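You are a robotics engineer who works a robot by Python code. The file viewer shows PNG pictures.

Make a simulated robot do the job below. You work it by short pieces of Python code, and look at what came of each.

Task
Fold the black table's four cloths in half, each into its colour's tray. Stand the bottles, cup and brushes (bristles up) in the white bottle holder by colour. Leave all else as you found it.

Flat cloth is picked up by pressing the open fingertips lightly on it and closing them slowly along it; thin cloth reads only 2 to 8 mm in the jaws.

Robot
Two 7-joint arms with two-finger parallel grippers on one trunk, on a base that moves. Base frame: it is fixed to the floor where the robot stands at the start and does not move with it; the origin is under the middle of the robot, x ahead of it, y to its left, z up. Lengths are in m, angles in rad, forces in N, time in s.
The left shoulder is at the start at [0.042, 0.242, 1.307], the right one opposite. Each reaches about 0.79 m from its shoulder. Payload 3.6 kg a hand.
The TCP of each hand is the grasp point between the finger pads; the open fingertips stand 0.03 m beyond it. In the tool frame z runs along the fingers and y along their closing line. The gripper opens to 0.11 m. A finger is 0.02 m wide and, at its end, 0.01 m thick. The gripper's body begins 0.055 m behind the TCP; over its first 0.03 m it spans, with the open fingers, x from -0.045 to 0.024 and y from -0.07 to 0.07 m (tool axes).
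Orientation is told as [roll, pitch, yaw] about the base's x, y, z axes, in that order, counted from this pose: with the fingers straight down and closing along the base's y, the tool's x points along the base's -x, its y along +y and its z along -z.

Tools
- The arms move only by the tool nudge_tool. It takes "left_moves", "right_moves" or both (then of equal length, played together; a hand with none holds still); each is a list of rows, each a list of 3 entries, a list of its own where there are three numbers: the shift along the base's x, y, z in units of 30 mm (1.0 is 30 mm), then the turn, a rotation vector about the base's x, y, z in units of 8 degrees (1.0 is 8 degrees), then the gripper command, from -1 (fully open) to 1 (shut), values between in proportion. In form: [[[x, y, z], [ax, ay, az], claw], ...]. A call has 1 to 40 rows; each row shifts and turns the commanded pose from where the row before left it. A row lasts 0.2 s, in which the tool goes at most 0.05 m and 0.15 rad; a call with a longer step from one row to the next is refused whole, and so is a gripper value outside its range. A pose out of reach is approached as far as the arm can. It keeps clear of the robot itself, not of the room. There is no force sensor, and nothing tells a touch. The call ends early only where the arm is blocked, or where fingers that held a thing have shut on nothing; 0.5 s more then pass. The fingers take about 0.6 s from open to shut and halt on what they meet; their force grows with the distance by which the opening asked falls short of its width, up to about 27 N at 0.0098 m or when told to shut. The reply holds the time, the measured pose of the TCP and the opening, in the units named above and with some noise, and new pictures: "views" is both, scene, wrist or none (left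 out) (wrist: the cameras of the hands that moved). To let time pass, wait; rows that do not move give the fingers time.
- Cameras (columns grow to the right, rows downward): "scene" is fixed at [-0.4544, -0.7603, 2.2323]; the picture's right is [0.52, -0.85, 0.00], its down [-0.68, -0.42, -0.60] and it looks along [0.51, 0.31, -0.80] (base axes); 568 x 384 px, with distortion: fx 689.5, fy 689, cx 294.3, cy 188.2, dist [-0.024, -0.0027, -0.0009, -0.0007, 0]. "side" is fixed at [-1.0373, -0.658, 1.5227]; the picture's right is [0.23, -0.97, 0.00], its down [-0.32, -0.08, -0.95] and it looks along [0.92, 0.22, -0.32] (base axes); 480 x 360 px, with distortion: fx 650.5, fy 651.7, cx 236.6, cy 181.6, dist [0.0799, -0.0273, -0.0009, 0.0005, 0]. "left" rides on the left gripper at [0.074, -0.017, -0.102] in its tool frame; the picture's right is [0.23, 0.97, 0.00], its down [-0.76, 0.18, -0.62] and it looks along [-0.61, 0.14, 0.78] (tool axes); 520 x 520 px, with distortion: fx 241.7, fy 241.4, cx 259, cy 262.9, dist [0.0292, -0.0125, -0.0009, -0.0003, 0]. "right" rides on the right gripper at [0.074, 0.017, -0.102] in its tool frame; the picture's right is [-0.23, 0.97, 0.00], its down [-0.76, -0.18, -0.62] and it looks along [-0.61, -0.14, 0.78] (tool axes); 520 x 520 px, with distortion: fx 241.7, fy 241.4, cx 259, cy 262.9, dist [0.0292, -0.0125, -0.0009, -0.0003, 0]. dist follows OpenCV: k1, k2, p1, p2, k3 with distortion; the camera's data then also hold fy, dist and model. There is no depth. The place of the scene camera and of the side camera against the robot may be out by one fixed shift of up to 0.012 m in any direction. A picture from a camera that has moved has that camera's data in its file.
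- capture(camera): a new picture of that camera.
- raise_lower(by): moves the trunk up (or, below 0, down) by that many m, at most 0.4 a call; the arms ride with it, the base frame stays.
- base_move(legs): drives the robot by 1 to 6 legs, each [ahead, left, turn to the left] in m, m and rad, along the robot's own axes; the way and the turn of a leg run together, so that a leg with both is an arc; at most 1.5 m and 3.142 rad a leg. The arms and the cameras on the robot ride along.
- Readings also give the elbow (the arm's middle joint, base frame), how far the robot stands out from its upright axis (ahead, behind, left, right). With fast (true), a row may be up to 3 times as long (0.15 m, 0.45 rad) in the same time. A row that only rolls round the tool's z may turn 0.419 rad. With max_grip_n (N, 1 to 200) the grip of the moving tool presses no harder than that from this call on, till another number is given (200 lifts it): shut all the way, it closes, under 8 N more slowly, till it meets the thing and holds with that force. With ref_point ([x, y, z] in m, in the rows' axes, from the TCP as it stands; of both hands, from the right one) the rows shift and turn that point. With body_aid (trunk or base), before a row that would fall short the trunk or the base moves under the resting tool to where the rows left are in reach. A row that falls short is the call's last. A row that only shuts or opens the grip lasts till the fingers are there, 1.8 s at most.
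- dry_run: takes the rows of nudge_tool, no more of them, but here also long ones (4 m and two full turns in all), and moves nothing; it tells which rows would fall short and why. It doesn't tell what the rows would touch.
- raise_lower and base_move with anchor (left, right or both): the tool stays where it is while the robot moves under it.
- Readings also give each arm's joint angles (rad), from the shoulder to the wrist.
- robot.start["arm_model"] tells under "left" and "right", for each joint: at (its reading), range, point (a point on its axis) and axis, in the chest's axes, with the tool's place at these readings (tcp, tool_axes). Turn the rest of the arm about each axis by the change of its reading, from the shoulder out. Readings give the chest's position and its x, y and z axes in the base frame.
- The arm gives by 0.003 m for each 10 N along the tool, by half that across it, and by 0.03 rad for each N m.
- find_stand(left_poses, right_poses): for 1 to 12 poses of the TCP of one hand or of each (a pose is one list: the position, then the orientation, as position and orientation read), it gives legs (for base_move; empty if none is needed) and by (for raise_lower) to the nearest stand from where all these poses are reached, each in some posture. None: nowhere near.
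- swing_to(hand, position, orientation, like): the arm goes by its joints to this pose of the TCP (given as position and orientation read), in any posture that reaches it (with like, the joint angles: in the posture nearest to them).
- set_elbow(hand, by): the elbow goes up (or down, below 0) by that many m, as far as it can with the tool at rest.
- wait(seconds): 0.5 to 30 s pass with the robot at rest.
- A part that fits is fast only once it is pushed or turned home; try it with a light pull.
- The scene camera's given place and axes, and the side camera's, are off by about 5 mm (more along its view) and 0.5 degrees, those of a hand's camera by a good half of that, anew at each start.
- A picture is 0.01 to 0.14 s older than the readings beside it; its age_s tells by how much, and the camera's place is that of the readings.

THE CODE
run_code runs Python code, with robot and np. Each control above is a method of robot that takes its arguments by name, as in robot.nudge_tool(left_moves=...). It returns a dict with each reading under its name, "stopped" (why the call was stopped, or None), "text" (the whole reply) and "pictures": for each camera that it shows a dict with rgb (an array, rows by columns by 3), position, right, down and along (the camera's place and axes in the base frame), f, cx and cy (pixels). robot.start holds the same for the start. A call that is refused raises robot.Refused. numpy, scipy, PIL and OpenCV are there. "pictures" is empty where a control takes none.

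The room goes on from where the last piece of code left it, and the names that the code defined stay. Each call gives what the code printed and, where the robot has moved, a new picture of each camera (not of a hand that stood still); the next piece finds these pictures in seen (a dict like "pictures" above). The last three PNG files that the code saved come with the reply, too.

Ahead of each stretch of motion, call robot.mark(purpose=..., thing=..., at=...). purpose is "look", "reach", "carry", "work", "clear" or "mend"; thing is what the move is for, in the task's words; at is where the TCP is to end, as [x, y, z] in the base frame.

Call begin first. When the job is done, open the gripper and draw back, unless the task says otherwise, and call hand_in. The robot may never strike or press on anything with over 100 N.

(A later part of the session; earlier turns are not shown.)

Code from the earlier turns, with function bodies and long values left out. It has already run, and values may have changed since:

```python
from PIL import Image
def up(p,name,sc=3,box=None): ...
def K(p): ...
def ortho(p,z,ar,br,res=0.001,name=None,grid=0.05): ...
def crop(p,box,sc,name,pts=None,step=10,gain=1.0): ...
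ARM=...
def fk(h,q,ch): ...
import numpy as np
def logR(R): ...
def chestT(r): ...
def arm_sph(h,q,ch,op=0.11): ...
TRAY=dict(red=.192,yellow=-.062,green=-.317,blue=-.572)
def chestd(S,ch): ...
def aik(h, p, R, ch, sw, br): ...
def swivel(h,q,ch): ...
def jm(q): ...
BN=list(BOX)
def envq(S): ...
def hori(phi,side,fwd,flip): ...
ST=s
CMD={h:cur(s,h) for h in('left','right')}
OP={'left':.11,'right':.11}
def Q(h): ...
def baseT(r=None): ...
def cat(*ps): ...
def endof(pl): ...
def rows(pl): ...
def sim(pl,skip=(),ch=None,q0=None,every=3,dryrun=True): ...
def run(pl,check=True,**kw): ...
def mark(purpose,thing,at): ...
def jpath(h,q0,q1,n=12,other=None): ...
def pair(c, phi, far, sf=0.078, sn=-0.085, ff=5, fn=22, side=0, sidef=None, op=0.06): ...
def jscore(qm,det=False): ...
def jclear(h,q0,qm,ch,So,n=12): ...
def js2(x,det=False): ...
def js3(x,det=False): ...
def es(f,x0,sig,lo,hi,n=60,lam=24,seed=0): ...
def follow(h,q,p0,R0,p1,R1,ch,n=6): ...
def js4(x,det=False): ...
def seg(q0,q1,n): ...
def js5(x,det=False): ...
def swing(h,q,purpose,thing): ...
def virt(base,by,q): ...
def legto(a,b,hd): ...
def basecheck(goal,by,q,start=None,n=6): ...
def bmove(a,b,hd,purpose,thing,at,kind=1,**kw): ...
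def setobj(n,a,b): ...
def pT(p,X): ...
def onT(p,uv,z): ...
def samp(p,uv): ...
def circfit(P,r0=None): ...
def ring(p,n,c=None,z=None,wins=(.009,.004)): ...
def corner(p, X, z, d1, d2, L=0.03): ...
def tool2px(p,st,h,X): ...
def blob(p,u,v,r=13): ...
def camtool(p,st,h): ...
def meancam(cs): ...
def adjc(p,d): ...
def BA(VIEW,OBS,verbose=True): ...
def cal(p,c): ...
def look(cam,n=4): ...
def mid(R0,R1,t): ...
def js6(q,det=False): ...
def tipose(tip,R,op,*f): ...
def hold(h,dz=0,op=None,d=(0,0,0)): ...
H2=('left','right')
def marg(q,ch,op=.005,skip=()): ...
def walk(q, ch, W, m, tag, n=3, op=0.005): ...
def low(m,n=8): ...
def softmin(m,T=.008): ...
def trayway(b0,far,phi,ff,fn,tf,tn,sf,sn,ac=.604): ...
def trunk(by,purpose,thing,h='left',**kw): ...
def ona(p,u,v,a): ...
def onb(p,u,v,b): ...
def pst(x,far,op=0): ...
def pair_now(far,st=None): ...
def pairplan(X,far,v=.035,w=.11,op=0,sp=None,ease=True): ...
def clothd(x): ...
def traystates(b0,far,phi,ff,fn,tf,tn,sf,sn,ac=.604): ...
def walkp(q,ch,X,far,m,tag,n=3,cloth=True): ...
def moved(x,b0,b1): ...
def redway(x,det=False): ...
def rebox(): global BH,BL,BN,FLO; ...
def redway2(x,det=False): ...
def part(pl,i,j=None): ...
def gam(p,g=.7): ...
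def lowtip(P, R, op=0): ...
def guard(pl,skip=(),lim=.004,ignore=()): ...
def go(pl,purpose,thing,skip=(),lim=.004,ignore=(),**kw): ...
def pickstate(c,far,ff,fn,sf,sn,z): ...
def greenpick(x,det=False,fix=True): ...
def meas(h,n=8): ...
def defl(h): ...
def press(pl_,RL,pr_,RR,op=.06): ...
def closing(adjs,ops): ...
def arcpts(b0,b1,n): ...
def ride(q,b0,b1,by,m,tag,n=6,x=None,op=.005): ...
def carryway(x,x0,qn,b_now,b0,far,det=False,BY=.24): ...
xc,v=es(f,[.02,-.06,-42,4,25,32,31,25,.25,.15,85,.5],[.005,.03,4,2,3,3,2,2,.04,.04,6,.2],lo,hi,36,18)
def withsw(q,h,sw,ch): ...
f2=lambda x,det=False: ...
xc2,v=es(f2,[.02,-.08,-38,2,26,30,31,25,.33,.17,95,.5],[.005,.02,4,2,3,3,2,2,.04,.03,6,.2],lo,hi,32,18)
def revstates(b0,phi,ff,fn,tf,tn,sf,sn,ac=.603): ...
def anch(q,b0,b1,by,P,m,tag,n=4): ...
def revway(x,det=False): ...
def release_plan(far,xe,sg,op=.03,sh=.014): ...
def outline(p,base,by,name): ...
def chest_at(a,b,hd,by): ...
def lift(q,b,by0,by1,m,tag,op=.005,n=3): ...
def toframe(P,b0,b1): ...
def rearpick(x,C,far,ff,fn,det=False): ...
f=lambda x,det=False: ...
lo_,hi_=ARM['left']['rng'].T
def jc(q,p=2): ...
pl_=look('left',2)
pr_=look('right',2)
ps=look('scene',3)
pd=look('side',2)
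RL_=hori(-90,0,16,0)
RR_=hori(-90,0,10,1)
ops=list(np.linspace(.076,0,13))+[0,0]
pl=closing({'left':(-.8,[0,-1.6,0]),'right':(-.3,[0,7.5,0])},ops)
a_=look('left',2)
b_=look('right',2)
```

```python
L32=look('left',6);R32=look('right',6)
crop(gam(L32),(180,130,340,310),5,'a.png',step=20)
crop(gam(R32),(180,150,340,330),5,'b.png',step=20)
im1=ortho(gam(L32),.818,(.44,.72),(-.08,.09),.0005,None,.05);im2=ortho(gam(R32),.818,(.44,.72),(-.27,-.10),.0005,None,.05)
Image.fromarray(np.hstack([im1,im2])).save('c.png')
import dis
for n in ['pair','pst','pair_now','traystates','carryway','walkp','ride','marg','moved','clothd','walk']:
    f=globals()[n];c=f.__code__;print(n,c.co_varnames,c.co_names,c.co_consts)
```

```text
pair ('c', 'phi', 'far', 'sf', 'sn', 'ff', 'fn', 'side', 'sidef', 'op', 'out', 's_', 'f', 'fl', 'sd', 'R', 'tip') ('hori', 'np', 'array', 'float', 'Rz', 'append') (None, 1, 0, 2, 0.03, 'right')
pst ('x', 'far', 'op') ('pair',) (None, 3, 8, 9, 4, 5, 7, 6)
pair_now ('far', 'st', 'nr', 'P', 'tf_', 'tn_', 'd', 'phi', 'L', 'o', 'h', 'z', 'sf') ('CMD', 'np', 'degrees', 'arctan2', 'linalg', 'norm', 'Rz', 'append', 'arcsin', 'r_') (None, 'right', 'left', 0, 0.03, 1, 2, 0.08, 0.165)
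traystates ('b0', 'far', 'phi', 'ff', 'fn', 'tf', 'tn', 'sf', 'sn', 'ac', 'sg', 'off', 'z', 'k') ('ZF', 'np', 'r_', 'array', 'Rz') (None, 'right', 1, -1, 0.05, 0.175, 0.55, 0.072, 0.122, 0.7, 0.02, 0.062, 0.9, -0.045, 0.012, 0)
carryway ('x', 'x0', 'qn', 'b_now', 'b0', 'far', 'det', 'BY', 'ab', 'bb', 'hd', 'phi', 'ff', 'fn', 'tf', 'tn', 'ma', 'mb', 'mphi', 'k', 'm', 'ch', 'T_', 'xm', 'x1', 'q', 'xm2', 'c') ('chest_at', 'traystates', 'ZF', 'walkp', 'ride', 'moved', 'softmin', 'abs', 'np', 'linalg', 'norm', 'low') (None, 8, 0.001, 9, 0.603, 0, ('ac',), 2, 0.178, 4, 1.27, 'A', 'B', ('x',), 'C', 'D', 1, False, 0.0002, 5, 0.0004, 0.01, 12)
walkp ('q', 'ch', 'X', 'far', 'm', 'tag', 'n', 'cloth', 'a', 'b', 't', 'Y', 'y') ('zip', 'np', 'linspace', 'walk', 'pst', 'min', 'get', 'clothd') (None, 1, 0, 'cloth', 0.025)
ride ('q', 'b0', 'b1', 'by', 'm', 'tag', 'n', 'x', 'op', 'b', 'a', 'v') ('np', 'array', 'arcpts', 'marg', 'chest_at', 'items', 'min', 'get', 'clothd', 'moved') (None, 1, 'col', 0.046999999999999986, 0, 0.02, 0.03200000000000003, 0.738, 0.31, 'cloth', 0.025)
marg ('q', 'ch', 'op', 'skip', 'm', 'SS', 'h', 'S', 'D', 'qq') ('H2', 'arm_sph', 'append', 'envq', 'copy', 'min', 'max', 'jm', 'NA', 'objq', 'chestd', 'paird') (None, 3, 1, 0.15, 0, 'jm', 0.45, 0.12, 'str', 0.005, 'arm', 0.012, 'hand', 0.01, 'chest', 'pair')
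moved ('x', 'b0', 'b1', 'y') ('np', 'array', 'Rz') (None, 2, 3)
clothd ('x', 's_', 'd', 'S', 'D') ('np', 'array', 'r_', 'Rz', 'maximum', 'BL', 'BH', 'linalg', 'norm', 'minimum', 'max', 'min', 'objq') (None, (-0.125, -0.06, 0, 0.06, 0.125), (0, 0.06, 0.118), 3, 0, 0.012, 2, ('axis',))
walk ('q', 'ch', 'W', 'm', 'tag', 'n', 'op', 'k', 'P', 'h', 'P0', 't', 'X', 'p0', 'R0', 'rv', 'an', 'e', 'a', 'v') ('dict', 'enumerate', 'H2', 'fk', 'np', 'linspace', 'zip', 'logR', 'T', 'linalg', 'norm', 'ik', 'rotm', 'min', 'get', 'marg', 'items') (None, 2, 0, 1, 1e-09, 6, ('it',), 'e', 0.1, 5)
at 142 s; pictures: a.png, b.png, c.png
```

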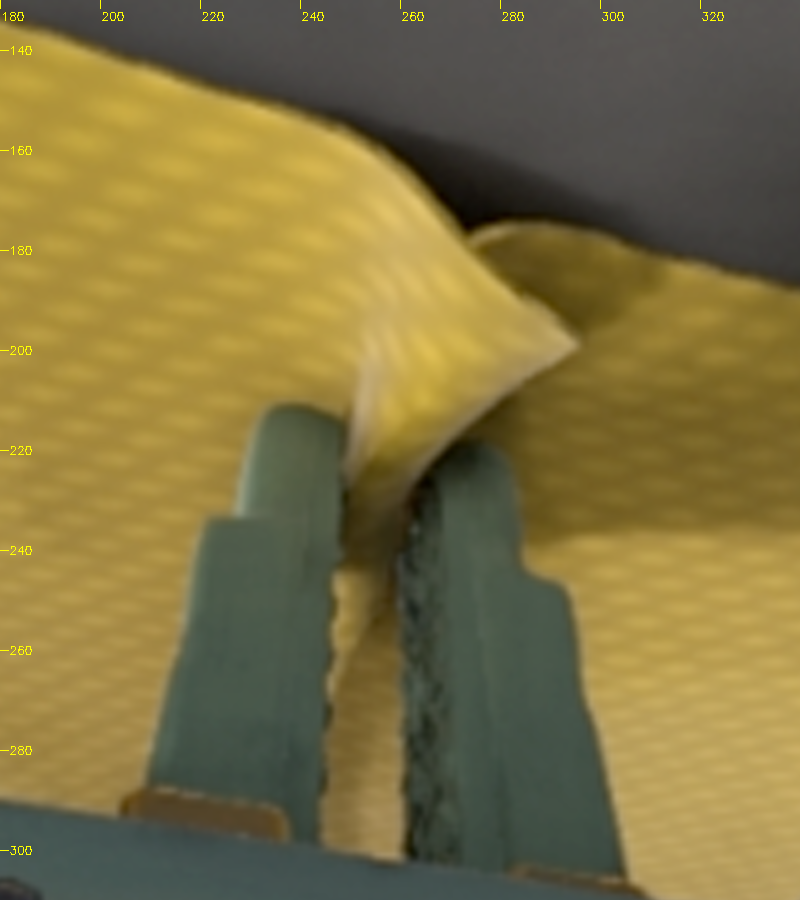

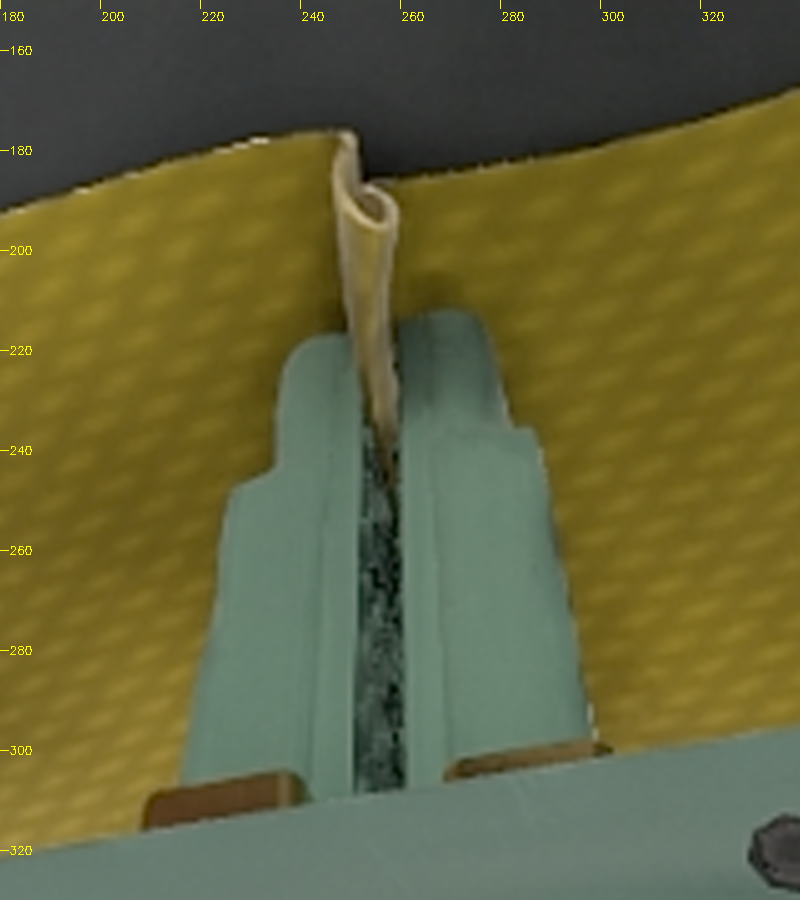

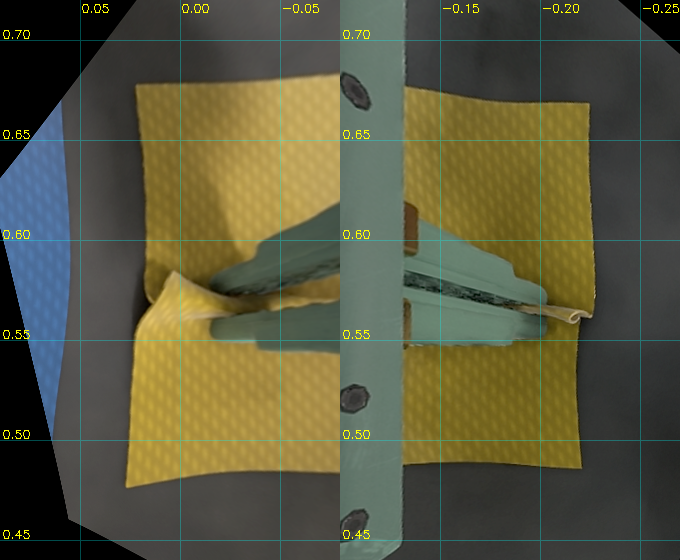

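```python
import time
b_now=baseT();qn={h:Q(h) for h in H2};x0=pair_now('right');ch0=chestT(ST);print(x0,b_now)
def pullout(x,x0,far,qn,b_now,by0,det=False):
    ra,rb,rz,rt,rphi,a2,z2,t2,ff,fn=x;sg=1 if far=='right' else -1;m={}
    X1=x0.copy();X1[2]+=.035;X1[6:8]=sg*3
    X3=x0.copy();X3[:3]=ra,rb,rz;X3[3]+=rphi;X3[6:8]=sg*rt;X3[4:6]=ff,fn
    X2=(X1+X3)/2;X2[0]=a2;X2[2]=z2;X2[6:8]=sg*t2
    q=walkp(qn,chestT(ST),[x0,X1,X2,X3],far,m,'A',3,cloth=False)
    sw={h:np.degrees(swivel(h,q[h],chestT(ST))) for h in H2}
    q2=lift(q,b_now,by0,.24,m,'B',n=4)
    for k,t in enumerate(np.linspace(0,1,5)):
        y=X3.copy();y[2]+=t*(.24-by0);m['Bcl%d'%k]=clothd(y)
    c=-softmin(m)+.02*np.linalg.norm(X3[:3]-x0[:3])+.00005*abs(rt)+.05*max(0,.95-z2)
    return (c,low(m,10),[X1,X2,X3],q,q2,sw) if det else c
t0=time.time()
xo,c=es(lambda x:pullout(x,x0,'right',qn,b_now,-.061),[.39,-.1,.99,20,10,.5,.93,25,10,16],[.015,.02,.015,6,8,.02,.01,6,4,4],[.3,-.16,.97,0,-5,.42,.88,0,0,8],[.44,0,1.1,50,50,.56,.98,50,25,30],n=22,lam=18)
d=pullout(xo,x0,'right',qn,b_now,-.061,True);print(time.time()-t0,xo,c);print(d[1]);print(d[2]);print(d[3],d[4],d[5])
```

```text
[  0.5661  -0.1108   0.8177 -90.8998  10.0055  15.9965  -0.271    0.3497   0.0855  -0.0908] [ 0.0191 -0.1934  8.5589]
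18.9000186920166 [ 0.379  -0.1343  0.9726  8.9526  7.6656  0.5106  0.9192 37.6744  0.298   8.    ] -0.003794003308471957
{'Bcl0': 0.022, 'Ararm': 0.027, 'Brhand': 0.028, 'Alarm': 0.028, 'Brarm': 0.029, 'Blarm': 0.03, 'Bcl1': 0.035, 'Aljm': 0.038, 'Bljm': 0.046, 'Bcl3': 0.046}
[array([  0.5661,  -0.1108,   0.8527, -90.8998,  10.0055,  15.9965,   3.    ,   3.    ,   0.0855,  -0.0908]), array([  0.5106,  -0.1226,   0.9192, -87.067 ,   5.1517,  11.9983,  37.6744,  37.6744,   0.0855,  -0.0908]), array([  0.379 ,  -0.1343,   0.9726, -83.2342,   0.298 ,   8.    ,   8.9526,   8.9526,   0.0855,  -0.0908])]
{'left': array([ 1.2924,  0.6734, -1.3866,  2.2595,  1.7726, -1.8982,  0.5308]), 'right': array([ 1.0931,  0.438 , -1.1939,  2.1935,  2.0433, -2.545 ,  0.9992])} {'left': array([ 1.223 ,  0.6551, -1.3812,  2.1342,  1.7708, -1.8509,  0.4084]), 'right': array([ 0.9826,  0.4134, -1.1282,  2.0739,  1.9944, -2.5374,  0.8612])} {'left': np.float64(81.1384170531559), 'right': np.float64(67.31083924020137)}
at 142 s; pictures: none, as the robot has not moved
```

```python
print(xc,xc2)
X1,X2,X3=d[2];qtop=d[4];xtop=X3.copy();xtop[2]+=.301
t0=time.time()
fy=lambda x:carryway(x,xtop,qtop,b_now,TRAY['yellow'] if 'yellow' in TRAY else TRAY['y'],'right')
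print(TRAY)
lo=[-.1,-.42,0,-25,-10,5,0,0,.3,-.4,-80,0];hi=[.024,.02,60,25,45,55,45,45,.6,.1,20,1]
xy3,c=es(fy,[.02,-.25,30,0,15,25,20,20,.48,-.15,-30,.5],[.01,.05,8,4,6,6,6,6,.03,.04,10,.2],lo,hi,n=25,lam=18)
dd=carryway(xy3,xtop,qtop,b_now,-.058,'right',True);print(time.time()-t0,xy3,c);print(dd)
```

```text
[  0.0215  -0.1005 -32.4513   0.0961  27.5231  29.5261  33.7124  25.198    0.4188   0.1786 102.2545   0.8051] [  0.0233  -0.1453 -26.7577   0.4214  26.8869  27.7364  33.2843  25.2389   0.4203   0.1934  98.4792   0.8536]
{'red': 0.195, 'yellow': -0.058, 'green': -0.314, 'blue': -0.567}
34.27574181556702 [  0.024   -0.122   17.9866   0.3713  16.7988  13.4793  37.8639   0.       0.58    -0.1898 -42.7273   0.3478] 0.008840003404979554
(np.float64(0.008840003404979554), {'Acloth': 0.001, 'Drhand': 0.015, 'Crhand': 0.019, 'Dljm': 0.028, 'Arjm': 0.034, 'Cpair': 0.037, 'Dlhand': 0.038, 'Ccloth': 0.039, 'Bcloth': 0.04, 'Bcol': 0.043, 'Drstr': 0.043, 'Arhand': 0.045}, {'left': array([ 1.297 , -0.2179, -1.6001,  1.0277,  1.594 , -1.5823,  1.4597]), 'right': array([ 0.7876,  0.2965, -0.3659,  1.0537,  1.3105, -1.3962, -2.2296])}, [array([  0.379 ,  -0.1343,   1.2736, -83.2342,   0.298 ,   8.    ,   8.9526,   8.9526,   0.0855,  -0.0908]), array([  0.4489,  -0.1536,   1.27  , -62.9807,   4.4232,   9.3698,  11.9207,   6.7145,   0.0857,  -0.091 ]), array([  0.58  ,  -0.1898,   1.38  , -42.7273,   8.5484,  10.7396,  14.8889,   4.4763,   0.086 ,  -0.0913])], array([  0.5768,  -0.0266,   1.38  , -33.2995,   8.5484,  10.7396,  14.8889,   4.4763,   0.086 ,  -0.0913]), [array([ 0.6027, -0.008 ,  1.377 ,  0.3713, 16.7988, 13.4793, 20.8252,  0.    ,  0.0865, -0.0918]), array([ 0.6025,  0.014 ,  1.324 ,  0.3713, 16.7988, 13.4793, 26.5047,  0.    ,  0.0865, -0.0918]), array([ 0.6029, -0.038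 ,  1.264 ,  0.3713, 16.7988, 13.4793, 34.0775,  0.    ,  0.0865, -0.0918]), array([ 0.6033, -0.103 ,  1.214 ,  0.3713, 16.7988, 13.4793, 37.8639,  0.    ,  0.0865, -0.0918])])
at 142 s; pictures: none, as the robot has not moved
```

```python
def whole(x,x0,far,qn,b_now,by0,b0,det=False,tmin=22,rev=False):
    ra,rb,rz,rt,rphi,a2,z2,t2,f3,n3, BY,ab,bb,hd, ma,mb,mz,mphi,k, phi,ff,fn,tf,tn=x
    sg=1 if far=='right' else -1;m={}
    X1=x0.copy();X1[2]+=.035;X1[6:8]=sg*3
    X3=x0.copy();X3[:3]=ra,rb,rz;X3[3]+=rphi;X3[6:8]=sg*rt;X3[4:6]=f3,n3
    X2=(X1+X3)/2;X2[0]=a2;X2[2]=z2;X2[6:8]=sg*t2
    q=walkp(qn,chestT(ST),[x0,X1,X2,X3],far,m,'A',2,cloth=False);qa=q
    q=lift(q,b_now,by0,BY,m,'B',n=3);qb=q
    for j,t in enumerate(np.linspace(0,1,4)):
        y=X3.copy();y[2]+=t*(BY-by0);m['Bcl%d'%j]=clothd(y)+.005
    b1=np.array([ab,bb,hd]);ride(q,b_now,b1,BY,m,'C',3,x=y);y=moved(y,b_now,b1);ch=chest_at(*b1,BY)
    T=traystates(b0,far,phi,ff,fn,tf,tn,x0[8],x0[9])
    xm=y+(T[0]-y)*k;xm[:4]=ma,mb,mz,mphi
    q=walkp(q,ch,[y,xm,T[0]],far,m,'D',3);qc=q
    q=walkp(q,ch,T,far,m,'E',1,cloth=False)
    L=np.linalg.norm(X3[:3]-x0[:3])+np.linalg.norm(xm[:3]-y[:3])+np.linalg.norm(xm[:3]-T[0][:3])+np.linalg.norm(b1[:2]-b_now[:2])+.003*abs(hd-b_now[2])
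    c=-softmin(m)+.015*L+.05*max(0,.93-z2)+.00005*abs(t2-rt)+.0002*abs(phi)+.00003*(abs(mphi-y[3])+abs(phi-mphi))
    return (c,low(m,14),[X1,X2,X3],y,xm,T,qa,qb,qc,q) if det else c
fy=lambda x:whole(x,x0,'right',qn,b_now,-.061,-.058)
xs=np.array([.385,-.134,1.03,22,8,.51,.915,30,5,12, .26,.02,-.22,28, .45,-.03,1.39,-35,.5, 0,20,22,30,24.])
sg_=np.array([.01,.015,.02,5,5,.01,.006,4,3,3, .02,.005,.04,6, .02,.03,.01,8,.15, 2,4,4,3,2])
lo=np.array([.3,-.16,.97,0,-5,.42,.88,0,0,8, .15,-.1,-.42,0, .3,-.3,1.3,-80,0, -12,0,5,24,22]);hi=np.array([.44,0,1.15,50,50,.56,.98,50,25,30, .32,.024,.02,60, .6,.2,1.45,10,1, 12,45,55,45,45])
t0=time.time();xw,c=es(fy,xs,sg_,lo,hi,n=36,lam=21);dw=whole(xw,x0,'right',qn,b_now,-.061,-.058,True);print(time.time()-t0,xw,c);print(dw[1]);print(dw[2:])
```

```text
65.39234209060669 [  0.4007  -0.1559   1.0112  19.1223   7.7404   0.5334   0.9141  36.1969   0.3312   8.       0.2876   0.0225  -0.2519  30.7446   0.4329   0.0004   1.3887
 -64.6064   0.0083  -0.1324  29.1317  33.9782  27.2928  24.4158] 0.008525624250053435
{'Erhand': 0.018, 'Elhand': 0.023, 'Ararm': 0.024, 'Erstr': 0.025, 'Eljm': 0.028, 'Arjm': 0.029, 'Bcl2': 0.029, 'Bcl0': 0.03, 'Brhand': 0.03, 'Aljm': 0.031, 'Drjm': 0.032, 'Alarm': 0.033, 'Brjm': 0.036, 'Crjm': 0.037}
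([array([  0.5661,  -0.1108,   0.8527, -90.8998,  10.0055,  15.9965,   3.    ,   3.    ,   0.0855,  -0.0908]), array([  0.5334,  -0.1334,   0.9141, -87.0296,   5.1683,  11.9983,  36.1969,  36.1969,   0.0855,  -0.0908]), array([  0.4007,  -0.1559,   1.0112, -83.1594,   0.3312,   8.    ,  19.1223,  19.1223,   0.0855,  -0.0908])], array([  0.3617,  -0.0731,   1.3598, -60.9736,   0.3312,   8.    ,  19.1223,  19.1223,   0.0855,  -0.0908]), array([  0.4329,   0.0004,   1.3887, -64.6064,   0.571 ,   8.2164,  19.0881,  19.0749,   0.0855,  -0.0908]), [array([ 0.6041, -0.008 ,  1.377 , -0.1324, 29.1317, 33.9782, 15.0111, 13.4287,  0.0855, -0.0908]), array([ 0.6042,  0.014 ,  1.324 , -0.1324, 29.1317, 33.9782, 19.105 , 17.0911,  0.0855, -0.0908]), array([ 0.604 , -0.038 ,  1.264 , -0.1324, 29.1317, 33.9782, 24.5636, 21.9742,  0.0855, -0.0908]), array([ 0.6039, -0.103 ,  1.214 , -0.1324, 29.1317, 33.9782, 27.2928, 24.4158,  0.0855, -0.0908])], {'left': array([ 1.3697,  0.5871, -1.3805,  2.3048,  1.7165, -1.9937,  0.6752]), 'right': array([ 1.1561,  0.5116, -1.1669,  2.318 ,  2.0401, -2.6225,  1.0627])}, {'left': array([ 1.2831,  0.5821, -1.3651,  2.1853,  1.6893, -1.929 ,  0.5356]), 'right': array([ 1.0153,  0.482 , -1.081 ,  2.2003,  1.9727, -2.6186,  0.9089])}, {'left': array([ 1.2775,  0.1319, -1.3281,  1.5161,  1.2401, -1.7533,  1.2326]), 'right': array([ 1.2391,  0.0661, -0.806 ,  0.8136,  0.9541, -1.6076, -1.5438])}, {'left': array([ 1.0239, -0.2119, -1.6105,  1.1127,  0.7962, -1.5901,  1.3279]), 'right': array([ 0.8025,  0.4082, -0.8245,  1.1504,  0.8384, -1.0864, -1.6288])})
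at 142 s; pictures: none, as the robot has not moved
```

```python
def swcheck(q,b,by0,by1,offs=(-30,-15,0,15,30,40),op=.005):
    ch=chest_at(*b,by0)
    for h in H2:
        p,R=fk(h,q[h],ch)[:2];s0=np.degrees(swivel(h,q[h],ch));br=-1 if q[h][5]<ARM[h].get('q6c',0) else 1
        for o in offs:
            txt='%s sw%4.0f'%(h[0],s0+o)
            for t in np.linspace(0,1,5):
                c2=chest_at(*b,by0+(by1-by0)*t)
                try:
                    qq=aik(h,p+[0,0,(by1-by0)*t],R,c2,np.radians(s0+o),-1);S=arm_sph(h,qq,c2,op);D=envq(S);i,j=np.unravel_index(D.argmin(),D.shape)
                    txt+=' | %s/%d %.3f jm %.2f jc %.2f ch %.2f'%(BN[j][:5],i,D.min(),jm(qq),jc(qq),chestd(S[3:],c2).min())
                except Exception as e: txt+=' | --'
            print(txt)
print(lo_,hi_)
swcheck(dw[6],b_now,-.061,.2876)
X1,X2,X3=dw[2]
pl,Y=pairplan([x0,X1,X2,X3],'right',sp=[.5,.8,1])
guard(pl,ignore=('table',));sim(pl)
print(np.round(Y,3)[:,:8])
```

```text
[-1.1519 -0.4014 -2.5656  0.0349 -2.8623 -2.8623 -3.002 ] [2.9671 2.5656 2.5656 2.5133 2.8623 2.8623 3.002 ]
l sw  50 | shelf/51 0.045 jm 0.13 jc 2.51 ch 0.11 | shelf/49 0.032 jm 0.21 jc 2.33 ch 0.12 | tfyel/24 0.054 jm 0.27 jc 2.20 ch 0.13 | tfyel/25 0.072 jm 0.29 jc 2.16 ch 0.14 | lwall/4 0.112 jm 0.29 jc 2.15 ch 0.14
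l sw  65 | shelf/51 0.045 jm 0.21 jc 2.16 ch 0.11 | shelf/49 0.032 jm 0.26 jc 2.03 ch 0.12 | tfyel/24 0.054 jm 0.31 jc 1.93 ch 0.13 | tfyel/25 0.072 jm 0.32 jc 1.90 ch 0.14 | lwall/4 0.077 jm 0.33 jc 1.89 ch 0.14
l sw  80 | shelf/51 0.045 jm 0.21 jc 2.04 ch 0.11 | shelf/49 0.032 jm 0.26 jc 1.92 ch 0.12 | tfyel/24 0.054 jm 0.31 jc 1.84 ch 0.13 | lwall/4 0.056 jm 0.32 jc 1.81 ch 0.14 | lwall/4 0.057 jm 0.33 jc 1.80 ch 0.14
l sw  95 | shelf/51 0.045 jm 0.21 jc 2.07 ch 0.11 | shelf/49 0.032 jm 0.26 jc 1.97 ch 0.12 | lwall/4 0.051 jm 0.31 jc 1.89 ch 0.13 | lwall/4 0.053 jm 0.32 jc 1.86 ch 0.14 | lwall/4 0.053 jm 0.33 jc 1.85 ch 0.14
l sw 110 | shelf/51 0.045 jm 0.21 jc 2.22 ch 0.11 | shelf/49 0.032 jm 0.26 jc 2.12 ch 0.12 | tfyel/24 0.054 jm 0.31 jc 2.04 ch 0.13 | lwall/4 0.065 jm 0.32 jc 2.01 ch 0.14 | lwall/4 0.065 jm 0.33 jc 2.01 ch 0.14
l sw 120 | shelf/51 0.045 jm 0.21 jc 2.36 ch 0.11 | shelf/49 0.032 jm 0.26 jc 2.26 ch 0.12 | tfyel/24 0.054 jm 0.31 jc 2.18 ch 0.13 | tfyel/25 0.072 jm 0.32 jc 2.15 ch 0.14 | lwall/4 0.082 jm 0.33 jc 2.15 ch 0.14
r sw  37 | -- | -- | -- | -- | --
r sw  52 | -- | -- | -- | -- | --
r sw  67 | shelf/40 0.027 jm 0.20 jc 2.55 ch 0.10 | shelf/38 0.011 jm 0.25 jc 2.38 ch 0.12 | tfgre/12 0.032 jm 0.29 jc 2.26 ch 0.13 | tfgre/12 0.056 jm 0.31 jc 2.21 ch 0.13 | tfgre/25 0.135 jm 0.31 jc 2.20 ch 0.13
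r sw  82 | shelf/4 0.004 jm 0.20 jc 2.31 ch 0.10 | shelf/38 0.011 jm 0.25 jc 2.18 ch 0.12 | tfgre/12 0.032 jm 0.29 jc 2.09 ch 0.13 | tfgre/12 0.056 jm 0.31 jc 2.05 ch 0.13 | tfgre/25 0.135 jm 0.31 jc 2.04 ch 0.13
r sw  97 | tfblu/4 0.009 jm 0.20 jc 2.30 ch 0.10 | shelf/38 0.011 jm 0.25 jc 2.18 ch 0.12 | tfgre/12 0.032 jm 0.29 jc 2.10 ch 0.13 | tfgre/12 0.056 jm 0.31 jc 2.07 ch 0.13 | tfgre/25 0.135 jm 0.31 jc 2.06 ch 0.13
r sw 107 | shelf/40 0.027 jm 0.20 jc 2.37 ch 0.10 | shelf/38 0.011 jm 0.25 jc 2.26 ch 0.12 | tfgre/12 0.032 jm 0.29 jc 2.18 ch 0.13 | tfgre/12 0.056 jm 0.31 jc 2.14 ch 0.13 | tfgre/25 0.135 jm 0.31 jc 2.14 ch 0.13
N 16 [('r:jm', (0.0195, 15)), ('l:jm', (0.0208, 15)), ('r:shelf', (0.0303, 15)), ('l:shelf', (0.0408, 5)), ('r:tfgreen', (0.0439, 15)), ('r:trgreen', (0.0439, 15))] {'left': [1.32, 0.58, -1.33, 2.3, 1.73, -2.06, 0.68], 'right': [1.2, 0.53, -1.22, 2.32, 1.99, -2.53, 1.02]}
 0 |l e0.000 jm0.63 rc0.57 sw 73 shelf/7 0.076 Rb/49 0.259 ch0.16 |r e0.000 jm0.42 rc0.57 sw 64 shelf/5 0.071 Rb#t/55 0.084 ch0.12 pair 0.090
 3 |l e0.000 jm0.76 rc0.54 sw 74 shelf/10 0.049 Rb/49 0.264 ch0.17 |r e0.000 jm0.51 rc0.54 sw 64 shelf/10 0.044 Rb/38 0.106 ch0.13 pair 0.091
 6 |l e0.000 jm0.92 rc0.46 sw 77 shelf/10 0.042 bb#t/37 0.263 ch0.19 |r e0.000 jm0.68 rc0.47 sw 70 shelf/10 0.038 gb#t/4 0.102 ch0.15 pair 0.092
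 9 |l e0.000 jm0.63 rc0.40 sw 78 shelf/10 0.050 bb#t/37 0.232 ch0.19 |r e0.000 jm0.65 rc0.41 sw 73 shelf/10 0.043 bb#t/50 0.098 ch0.16 pair 0.094
12 |l e0.000 jm0.37 rc0.34 sw 77 shelf/10 0.052 bb#t/37 0.221 ch0.15 |r e0.000 jm0.36 rc0.34 sw 68 shelf/10 0.035 bb#t/50 0.101 ch0.13 pair 0.095
15 |l e0.000 jm0.21 rc0.30 sw 77 shelf/51 0.049 bb#t/11 0.231 ch0.11 |r e0.000 jm0.20 rc0.29 sw 70 shelf/6 0.030 bb#t/25 0.104 ch0.10 pair 0.096
N 16 {'left': array([ 1.32,  0.58, -1.33,  2.3 ,  1.73, -2.06,  0.68]), 'right': array([ 1.2 ,  0.53, -1.22,  2.32,  1.99, -2.53,  1.02])}
DRY: every row is in reach
[[  0.566  -0.111   0.824 -90.9    10.006  15.997   0.052   0.561]
 [  0.566  -0.111   0.837 -90.9    10.006  15.997   1.006   1.314]
 [  0.566  -0.111   0.852 -90.9    10.006  15.997   2.895   2.911]
 [  0.565  -0.112   0.863 -90.778   9.853  15.87    6.212   5.966]
 [  0.563  -0.114   0.872 -90.421   9.407  15.502  11.503  11.151]
 [  0.56   -0.117   0.879 -89.885   8.737  14.948  17.873  17.531]
 [  0.555  -0.121   0.886 -89.225   7.912  14.266  24.424  24.164]
 [  0.549  -0.125   0.894 -88.497   7.002  13.514  30.259  30.113]
 [  0.542  -0.129   0.903 -87.757   6.077  12.749  34.482  34.435]
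 [  0.534  -0.133   0.914 -87.06    5.206  12.029  36.193  36.193]
 [  0.521  -0.137   0.928 -86.38    4.356  11.327  35.567  35.567]
 [  0.499  -0.141   0.945 -85.645   3.438  10.568  33.56   33.56 ]
 [  0.47   -0.146   0.965 -84.863   2.46    9.76   30.179  30.179]
 [  0.437  -0.151   0.987 -84.04    1.432   8.91   25.433  25.433]
 [  0.413  -0.154   1.003 -83.445   0.688   8.295  21.301  21.301]
 [  0.401  -0.156   1.011 -83.159   0.331   8.     19.122  19.122]]
at 142 s; pictures: scene, side
```

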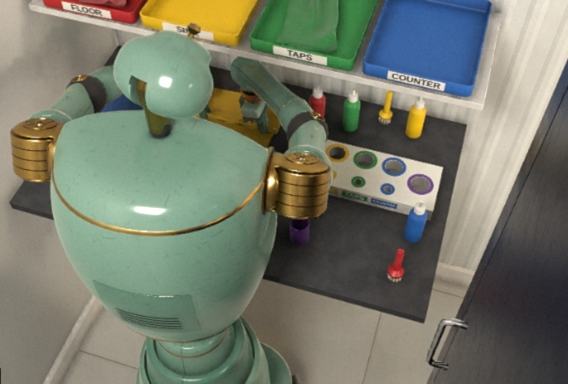

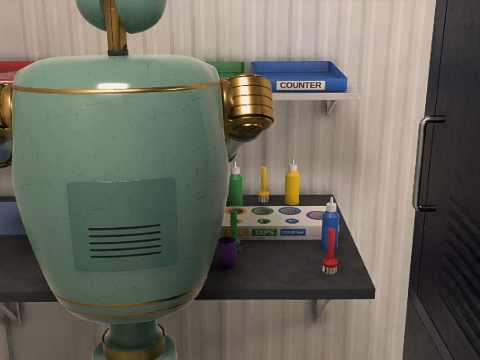

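```python
def swrob(q,b,by0,by1,m,tag,sws=(85,102),n=7,op=.005):
    ch=chest_at(*b,by0)
    for h in H2:
        p,R=fk(h,q[h],ch)[:2];s0=np.degrees(swivel(h,q[h],ch));v=1
        for t in np.linspace(0,1,n):
            c2=chest_at(*b,by0+(by1-by0)*t)
            for s in (s0,)+tuple(sws):
                qq=aik(h,p+[0,0,(by1-by0)*t],R,c2,np.radians(s),-1)
                if qq is None: continue
                v=min(v,envq(arm_sph(h,qq,c2,op)).min())
        m[tag+h[0]+'sw']=v
def pull2(x,det=False):
    ra,rb,rz,rt,rphi,a2,z2,t2,f3,n3=x;m={};far='right';sg=1
    X1=x0.copy();X1[2]+=.035;X1[6:8]=sg*3
    X3=x0.copy();X3[:3]=ra,rb,rz;X3[3]+=rphi;X3[6:8]=sg*rt;X3[4:6]=f3,n3
    X2=(X1+X3)/2;X2[0]=a2;X2[2]=z2;X2[6:8]=sg*t2
    q=walkp(qn,chestT(ST),[x0,X1,X2,X3],far,m,'A',2,cloth=False)
    swrob(q,b_now,-.061,.2876,m,'S',n=8)
    for j,t in enumerate(np.linspace(0,1,5)):
        y=X3.copy();y[2]+=t*.349;m['Bcl%d'%j]=clothd(y)+.005
    c=-softmin(m,.005)+.01*np.linalg.norm(X3[:3]-x0[:3])+.05*max(0,.92-z2)+.00003*abs(t2-rt)
    return (c,low(m,10),[X1,X2,X3],q) if det else c
t0=time.time();xo,c=es(pull2,[.385,-.1,1.0,19,5,.53,.914,36,3,10],[.012,.03,.015,6,8,.01,.005,4,3,3],[.3,-.16,.97,0,-15,.42,.88,0,-10,5],[.44,0.05,1.1,50,50,.56,.98,50,25,30],n=30,lam=18);d=pull2(xo,True);print(time.time()-t0,xo,d)
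```

```text
26.990416765213013 [ 0.3661 -0.1581  0.9892 11.19   10.9848  0.4998  0.9036 30.7225 -9.0369  5.3428] (np.float64(-0.010874002190707093), {'Srsw': 0.02, 'Bcl0': 0.022, 'Arjm': 0.022, 'Aljm': 0.029, 'Ararm': 0.029, 'Alarm': 0.035, 'Bcl1': 0.038, 'Slsw': 0.053, 'Alstr': 0.056, 'Bcl3': 0.057}, [array([  0.5661,  -0.1108,   0.8527, -90.8998,  10.0055,  15.9965,   3.    ,   3.    ,   0.0855,  -0.0908]), array([  0.4998,  -0.1345,   0.9036, -85.4074,   0.4843,  10.6697,  30.7225,  30.7225,   0.0855,  -0.0908]), array([  0.3661,  -0.1581,   0.9892, -79.915 ,  -9.0369,   5.3428,  11.19  ,  11.19  ,   0.0855,  -0.0908])], {'left': array([ 1.3908,  0.5556, -1.4615,  2.3205,  1.8337, -2.0188,  0.8395]), 'right': array([ 1.0246,  0.6255, -1.0748,  2.3649,  1.8807, -2.2667,  0.6853])})
at 142 s; pictures: none, as the robot has not moved
```

```python
def swfine(q,b,by0,by1,sws,h='right',n=12):
    ch=chest_at(*b,by0);p,R=fk(h,q[h],ch)[:2];s0=np.degrees(swivel(h,q[h],ch))
    for s in (s0,)+tuple(sws):
        o=[]
        for t in np.linspace(0,1,n):
            c2=chest_at(*b,by0+(by1-by0)*t);qq=aik(h,p+[0,0,(by1-by0)*t],R,c2,np.radians(s),-1)
            if qq is None:o.append('--');continue
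            D=envq(arm_sph(h,qq,c2,.005));i,j=np.unravel_index(D.argmin(),D.shape);o.append('%d:%.3f'%(i,D.min()))
        print(h,'%.0f'%s,' '.join(o))
for xx in ([ .375,-.15,.99,14,10,.505,.906,31,-6,6],[.372,-.13,.99,14,10,.505,.906,31,-6,6],[.37,-.15,.985,8,10,.505,.906,31,-6,6]):
    d=pull2(np.array(xx),True);print(xx,d[1],d[3]);swfine(d[3],b_now,-.061,.2876,(85,100))
print(chestT(ST),chest_at(*b_now,-.061))
```

```text
[0.375, -0.15, 0.99, 14, 10, 0.505, 0.906, 31, -6, 6] {'Srsw': 0.013, 'Bcl0': 0.02, 'Arjm': 0.025, 'Aljm': 0.027, 'Ararm': 0.029, 'Alarm': 0.034, 'Bcl1': 0.045, 'Slsw': 0.049, 'Bcl3': 0.05, 'Bcl2': 0.051} {'left': array([ 1.3751,  0.5924, -1.4501,  2.3332,  1.7691, -2.0016,  0.7788]), 'right': array([ 1.0486,  0.5618, -1.1145,  2.3465,  1.887 , -2.3839,  0.8073])}
right 66 40:0.049 40:0.029 38:0.021 38:0.019 38:0.027 38:0.034 12:0.053 12:0.053 12:0.056 12:0.072 12:0.095 12:0.122
right 85 4:0.013 4:0.020 38:0.021 38:0.019 38:0.027 38:0.034 12:0.053 12:0.053 12:0.056 12:0.072 12:0.095 12:0.122
right 100 4:0.014 40:0.029 38:0.021 38:0.019 38:0.027 38:0.034 12:0.053 12:0.053 12:0.056 12:0.072 12:0.095 12:0.122
[0.372, -0.13, 0.99, 14, 10, 0.505, 0.906, 31, -6, 6] {'Srsw': 0.004, 'Aljm': 0.022, 'Alarm': 0.027, 'Ararm': 0.029, 'Arjm': 0.03, 'Slsw': 0.03, 'Bcl0': 0.035, 'Bcl3': 0.053, 'Bcl1': 0.053, 'Bcl2': 0.054} {'left': array([ 1.3687,  0.6693, -1.4407,  2.3674,  1.7602, -1.975 ,  0.726 ]), 'right': array([ 1.0617,  0.489 , -1.1393,  2.3113,  1.8967, -2.4232,  0.8657])}
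right 65 6:0.050 40:0.032 38:0.024 38:0.022 38:0.030 38:0.036 38:0.056 12:0.056 12:0.059 12:0.074 12:0.097 12:0.124
right 85 4:0.004 4:0.011 38:0.024 38:0.022 38:0.030 38:0.036 38:0.056 12:0.056 12:0.059 12:0.074 12:0.097 12:0.124
right 100 4:0.006 4:0.025 38:0.024 38:0.022 38:0.030 38:0.036 38:0.056 12:0.056 12:0.059 12:0.074 12:0.097 12:0.124
[0.37, -0.15, 0.985, 8, 10, 0.505, 0.906, 31, -6, 6] {'Srsw': 0.012, 'Bcl0': 0.021, 'Ararm': 0.022, 'Alarm': 0.034, 'Arjm': 0.034, 'Aljm': 0.036, 'Bcl1': 0.039, 'Slsw': 0.042, 'Bcl3': 0.055, 'Alstr': 0.056} {'left': array([ 1.3882,  0.5985, -1.4512,  2.2758,  1.8548, -1.9473,  0.71  ]), 'right': array([ 1.0659,  0.5589, -1.1119,  2.2846,  1.9775, -2.3543,  0.7805])}
right 66 10:0.039 40:0.026 40:0.016 38:0.013 38:0.018 38:0.025 38:0.044 12:0.058 12:0.059 12:0.072 12:0.093 12:0.119
right 85 4:0.012 6:0.019 40:0.016 38:0.013 38:0.018 38:0.025 38:0.044 12:0.058 12:0.059 12:0.072 12:0.093 12:0.119
right 100 4:0.014 40:0.026 40:0.016 38:0.013 38:0.018 38:0.025 38:0.044 12:0.058 12:0.059 12:0.072 12:0.093 12:0.119
(array([ 0.0513, -0.1892,  1.2476]), array([[ 0.9847, -0.1454,  0.0962],
       [ 0.1448,  0.9894,  0.0141],
       [-0.0972,  0.    ,  0.9953]])) (array([ 0.0539, -0.1882,  1.248 ]), array([[ 0.9848, -0.1488,  0.0892],
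       [ 0.1482,  0.9889,  0.0134],
       [-0.0902,  0.    ,  0.9959]]))
at 142 s; pictures: none, as the robot has not moved
```

```python
d=pull2(np.array([.37,-.138,.99,12,9,.502,.905,31,-6,6]),True);print(d[1]);swfine(d[3],b_now,-.061,.2876,(75,85))
X1,X2,X3=d[2]
x00=x0.copy()
pl,Y=pairplan([x0,X1,X2,X3],'right',sp=[.4,.8,.8])
r=go(pl,'carry','yellow cloth',ignore=('table',))
a_=look('left',2);b_=look('right',2)
Image.fromarray(np.hstack([gam(a_)['rgb'],gam(b_)['rgb']])).save('w.png')
```

```text
{'Srsw': 0.006, 'Aljm': 0.027, 'Arjm': 0.03, 'Ararm': 0.03, 'Bcl0': 0.03, 'Alarm': 0.031, 'Slsw': 0.036, 'Bcl1': 0.046, 'Alstr': 0.056, 'Bcl3': 0.057}
right 65 6:0.048 40:0.032 38:0.024 38:0.022 38:0.029 38:0.036 38:0.055 12:0.060 12:0.062 12:0.077 12:0.099 12:0.125
right 75 6:0.026 4:0.023 38:0.024 38:0.022 38:0.029 38:0.036 38:0.055 12:0.060 12:0.062 12:0.077 12:0.099 12:0.125
right 85 4:0.006 4:0.014 38:0.024 38:0.022 38:0.029 38:0.036 38:0.055 12:0.060 12:0.062 12:0.077 12:0.099 12:0.125
N 17 [('l:jm', (0.0177, 16)), ('r:jm', (0.0197, 16)), ('r:shelf', (0.0368, 6)), ('l:lwall', (0.0395, 12)), ('l:shelf', (0.0413, 6)), ('r:ik', (0.0488, 7))] {'left': [1.33, 0.64, -1.39, 2.34, 1.81, -2.02, 0.72], 'right': [1.12, 0.53, -1.18, 2.32, 1.91, -2.34, 0.85]}
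t 145.4 stopped None base [ 0.019 -0.193  8.559] chest z 1.248 pitch 5.7
  left [ 0.3494 -0.046   1.0204] dcmd [-1.2 -0.2  1.2] 0.009 op 0.0066 q [ 1.34  0.64 -1.4   2.35  1.8  -2.    0.72] sw 81 lwall 4 0.039
  right [ 0.3753 -0.226   1.0196] dcmd [-1.   0.6  0.4] 0.005 op 0.0023 q [ 1.14  0.54 -1.21  2.33  1.89 -2.3   0.85] sw 70 shelf 6 0.041
at 147 s; pictures: scene, right, left, side, w.png
```

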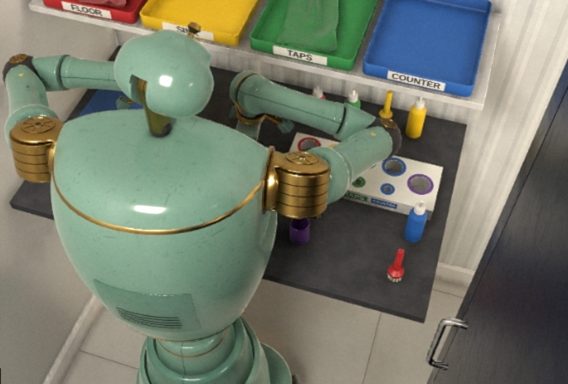

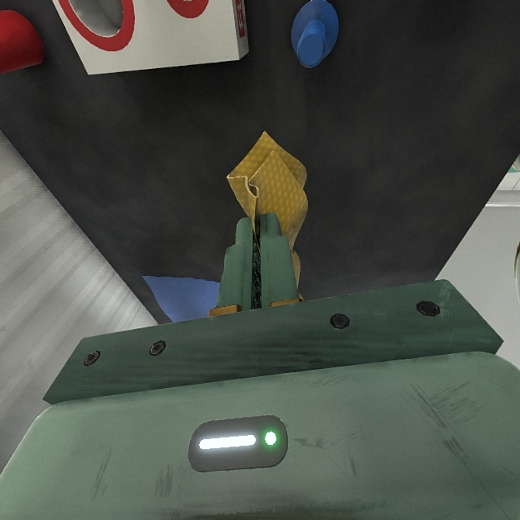

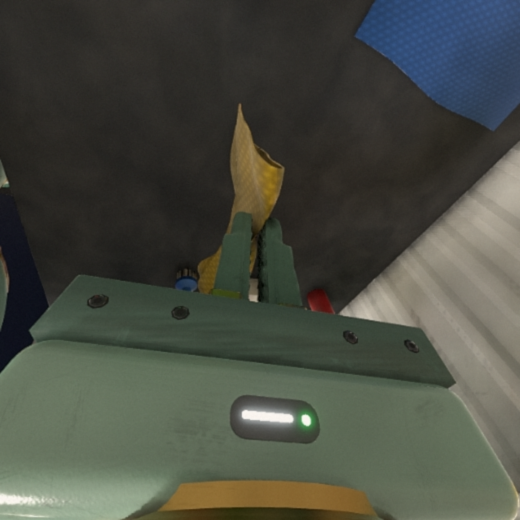

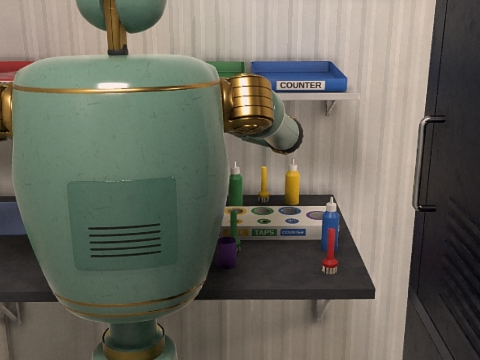

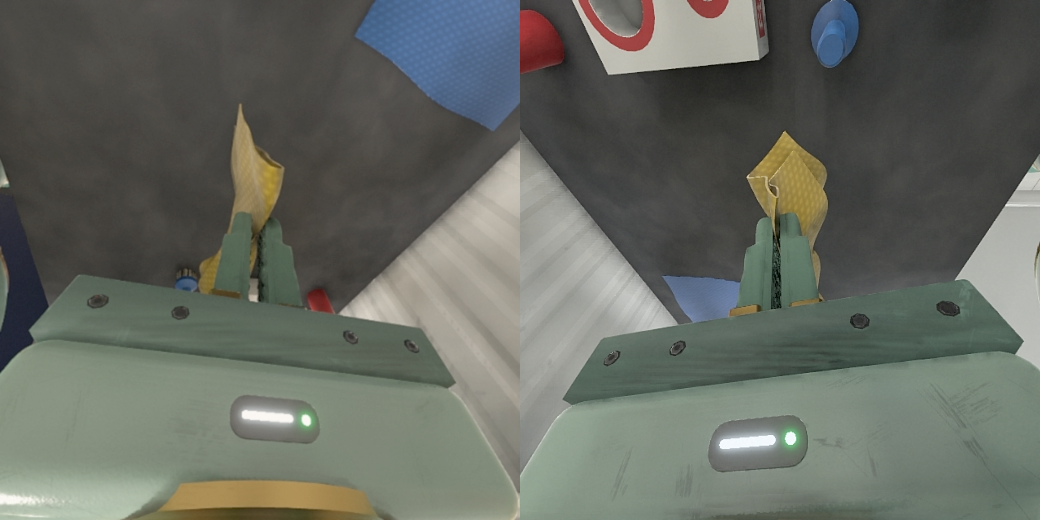

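```python
qn={h:Q(h) for h in H2};swfine(qn,baseT(),-.061,.2876,(80,90,100));swfine(qn,baseT(),-.061,.2876,(90,100),h='left')
r=trunk(.345,'carry','yellow cloth')
print(CMD, pair_now('right'))
```

```text
right 70 6:0.037 6:0.032 38:0.027 38:0.025 38:0.032 38:0.039 38:0.058 12:0.063 12:0.065 12:0.080 12:0.101 12:0.127
right 80 4:0.013 4:0.017 4:0.027 38:0.025 38:0.032 38:0.039 38:0.058 12:0.063 12:0.065 12:0.080 12:0.101 12:0.127
right 90 4:0.002 4:0.017 38:0.027 38:0.025 38:0.032 38:0.039 38:0.058 12:0.063 12:0.065 12:0.080 12:0.101 12:0.127
right 100 4:0.009 4:0.029 38:0.027 38:0.025 38:0.033 38:0.039 38:0.058 12:0.063 12:0.065 12:0.080 12:0.101 12:0.127
left 81 4:0.037 4:0.038 4:0.039 4:0.040 4:0.041 4:0.042 4:0.042 4:0.043 4:0.043 4:0.043 4:0.043 4:0.043
left 90 4:0.034 4:0.034 4:0.035 4:0.036 4:0.037 4:0.038 4:0.039 4:0.039 4:0.039 4:0.040 4:0.040 4:0.040
left 100 4:0.036 4:0.037 4:0.038 4:0.039 4:0.040 4:0.041 4:0.041 4:0.042 4:0.042 4:0.042 4:0.042 4:0.042
t 151.9 stopped None base [ 0.019 -0.193  8.559] chest z 1.594 pitch 0.1
  left [ 0.35   -0.0463  1.3644] dcmd [0. 0. 0.] 0.000 op 0.0066 q [ 1.51  0.64 -1.67  2.23  1.74 -1.66  0.53] sw 95 lwall 4 0.043
  right [ 0.3751 -0.2265  1.3633] dcmd [0. 0. 0.] 0.000 op 0.0023 q [ 1.46  0.6  -1.62  2.21  1.74 -1.73  0.59] sw 93 tfgreen 12 0.123
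{'left': (array([ 0.35  , -0.0463,  1.3644]), array([[-0.1163,  0.9676,  0.224 ],
       [ 0.9876,  0.1366, -0.0777],
       [-0.1058,  0.2121, -0.9715]])), 'right': (array([ 0.3751, -0.2265,  1.3633]), array([[ 0.159 , -0.9685,  0.1918],
       [-0.9814, -0.1338,  0.1378],
       [-0.1078, -0.2102, -0.9717]]))} [  0.3691  -0.1381   1.3347 -82.0874  -6.3199   6.1889  12.1369  12.2616   0.0851  -0.0904]
at 152 s; pictures: scene, right, left, side
```

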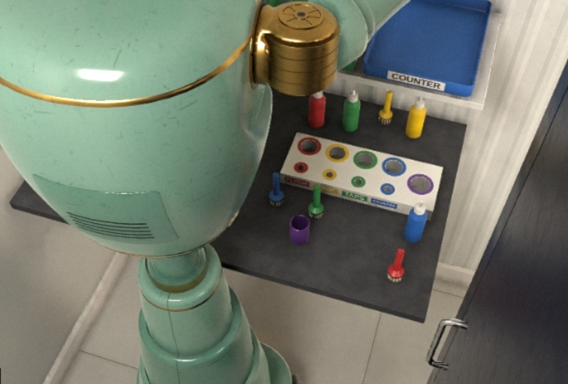

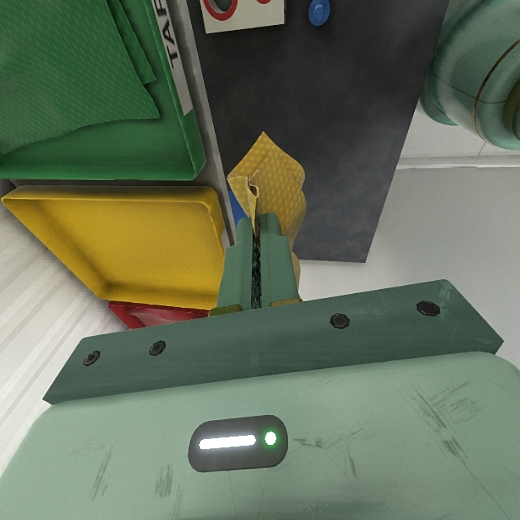

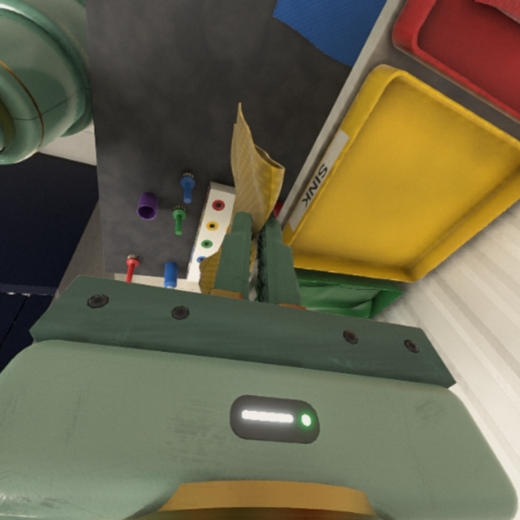

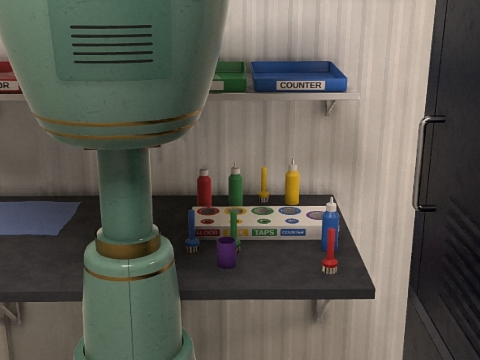

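```python
S33=look('scene',10);D33=look('side',10);L33=look('left',6);R33=look('right',6)
b_now=baseT();qn={h:Q(h) for h in H2};x0=pair_now('right');BYn=ST['chest position'][2]-1.309 if 'chest position' in ST else .285
def totray(x,x0,far,qn,b_now,BY,b0,det=False):
    ab,bb,hd, ma,mb,mz,mphi,k, phi,ff,fn,tf,tn=x;m={}
    b1=np.array([ab,bb,hd]);ride(qn,b_now,b1,BY,m,'C',3,x=x0);y=moved(x0,b_now,b1);ch=chest_at(*b1,BY)
    T=traystates(b0,far,phi,ff,fn,tf,tn,x0[8],x0[9])
    xm=y+(T[0]-y)*k;xm[:4]=ma,mb,mz,mphi
    q=walkp(qn,ch,[y,xm,T[0]],far,m,'D',3);qc=q
    q=walkp(q,ch,T,far,m,'E',1,cloth=False)
    L=np.linalg.norm(xm[:3]-y[:3])+np.linalg.norm(xm[:3]-T[0][:3])+np.linalg.norm(b1[:2]-b_now[:2])+.003*abs(hd-b_now[2])
    c=-softmin(m)+.015*L+.0002*abs(phi)+.00003*(abs(mphi-y[3])+abs(phi-mphi))
    return (c,low(m,14),y,xm,T,qc,q) if det else c
print(BYn)
fy=lambda x:totray(x,x0,'right',qn,b_now,BYn,-.058)
xs=np.array([.02,-.25,30, .43,-.03,1.39,-50,.3, 0,28,32,28,25.]);sg_=np.array([.004,.04,6, .02,.03,.01,8,.15, 2,4,4,3,2])
lo=np.array([-.1,-.42,0, .3,-.3,1.3,-80,0, -12,0,5,24,22]);hi=np.array([.022,.02,60, .6,.2,1.45,10,1, 12,45,55,45,45])
t0=time.time();xt,c=es(fy,xs,sg_,lo,hi,n=40,lam=21);dt=totray(xt,x0,'right',qn,b_now,BYn,-.058,True);print(time.time()-t0,xt,c);print(dt[1]);print(dt[2:])
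```

```text
0.28480000000000016
33.47869348526001 [  0.022   -0.2601  34.3239   0.4739  -0.0315   1.4199 -56.9528   0.3117  -0.1269  27.2928  39.6483  24.      22.1278] -0.0023611677591628974
{'Elhand': 0.02, 'Erhand': 0.024, 'Eljm': 0.028, 'Erstr': 0.028, 'Clarm': 0.03, 'Dcloth': 0.04, 'Cljm': 0.043, 'Ccol': 0.045, 'Crjm': 0.045, 'Drstr': 0.046, 'Drhand': 0.05, 'Dlarm': 0.058, 'Drjm': 0.067, 'Dljm': 0.072}
(array([  0.3132,  -0.0581,   1.3347, -56.3223,  -6.3199,   6.1889,  12.1369,  12.2616,   0.0851,  -0.0904]), array([  0.4739,  -0.0315,   1.4199, -56.9528,   4.1583,  16.6193,  12.4683,  12.2331,   0.0851,  -0.0904]), [array([ 0.6041, -0.008 ,  1.377 , -0.1269, 27.2928, 39.6483, 13.2   , 12.1703,  0.0851, -0.0904]), array([ 0.6042,  0.014 ,  1.324 , -0.1269, 27.2928, 39.6483, 16.8   , 15.4894,  0.0851, -0.0904]), array([ 0.604 , -0.038 ,  1.264 , -0.1269, 27.2928, 39.6483, 21.6   , 19.915 ,  0.0851, -0.0904]), array([ 0.6039, -0.103 ,  1.214 , -0.1269, 27.2928, 39.6483, 24.    , 22.1278,  0.0851, -0.0904])], {'left': array([ 1.4734,  0.1457, -1.6093,  1.5293,  1.2148, -1.4003,  1.2613]), 'right': array([ 1.4465,  0.2273, -1.3685,  0.8322,  1.4116, -1.4767, -1.4142])}, {'left': array([ 1.1573, -0.215 , -1.8363,  1.1612,  0.8194, -1.384 ,  1.4321]), 'right': array([ 1.1133,  0.5889, -1.4401,  1.1848,  1.0792, -0.9421, -1.3553])})
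at 152 s; pictures: none, as the robot has not moved
```

```python
basecheck((.021,-.26,34.),BYn,qn)
r=bmove(.021,-.26,34.,'carry','yellow cloth',np.array([.36,-.13,1.363]))
x0=pair_now('right');qn={h:Q(h) for h in H2};b_now=baseT();print(x0,b_now)
```

```text
[ 0.019 -0.193  8.559] | l [ 0.35  -0.045  1.365] lwall/4 0.041 obj 0.472 | r [ 0.376 -0.224  1.364] tfgreen/12 0.122 obj 0.413
[ 0.019 -0.204 12.799] | l [ 0.338 -0.032  1.365] lwall/4 0.037 obj 0.479 | r [ 0.378 -0.209  1.364] tfgreen/12 0.121 obj 0.416
[ 0.02  -0.216 17.039] | l [ 0.325 -0.02   1.365] lwall/4 0.035 obj 0.486 | r [ 0.377 -0.194  1.364] tfgreen/12 0.122 obj 0.419
[ 0.02  -0.227 21.279] | l [ 0.31  -0.009  1.365] lwall/4 0.036 obj 0.493 | r [ 0.375 -0.178  1.364] tfyellow/12 0.123 obj 0.422
[ 0.02  -0.238 25.52 ] | l [0.294 0.001 1.365] lwall/4 0.040 obj 0.500 | r [ 0.371 -0.163  1.364] tfyellow/12 0.126 obj 0.426
[ 0.021 -0.249 29.76 ] | l [0.275 0.009 1.365] lwall/4 0.046 obj 0.507 | r [ 0.365 -0.149  1.364] tfyellow/12 0.130 obj 0.430
[ 0.021 -0.26  34.   ] | l [0.256 0.016 1.365] lwall/4 0.055 obj 0.514 | r [ 0.357 -0.135  1.364] tfyellow/12 0.135 obj 0.435
t 153.7 stopped None base [ 0.021 -0.262 34.285] chest z 1.594 pitch 0.1
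  left [0.2559 0.0145 1.3653] dcmd [0. 0. 0.] 0.000 op 0.0066 q [ 1.51  0.65 -1.67  2.23  1.74 -1.66  0.53] sw 95 lwall 4 0.057
  right [ 0.3567 -0.137   1.364 ] dcmd [0. 0. 0.] 0.000 op 0.0023 q [ 1.46  0.6  -1.62  2.21  1.74 -1.73  0.59] sw 93 tfyellow 12 0.136
[  0.313   -0.06     1.3355 -56.3995  -6.2797   6.2052  12.1576  12.2535   0.085   -0.0904] [ 0.0214 -0.2619 34.2847]
at 154 s; pictures: scene, right, left, side
```

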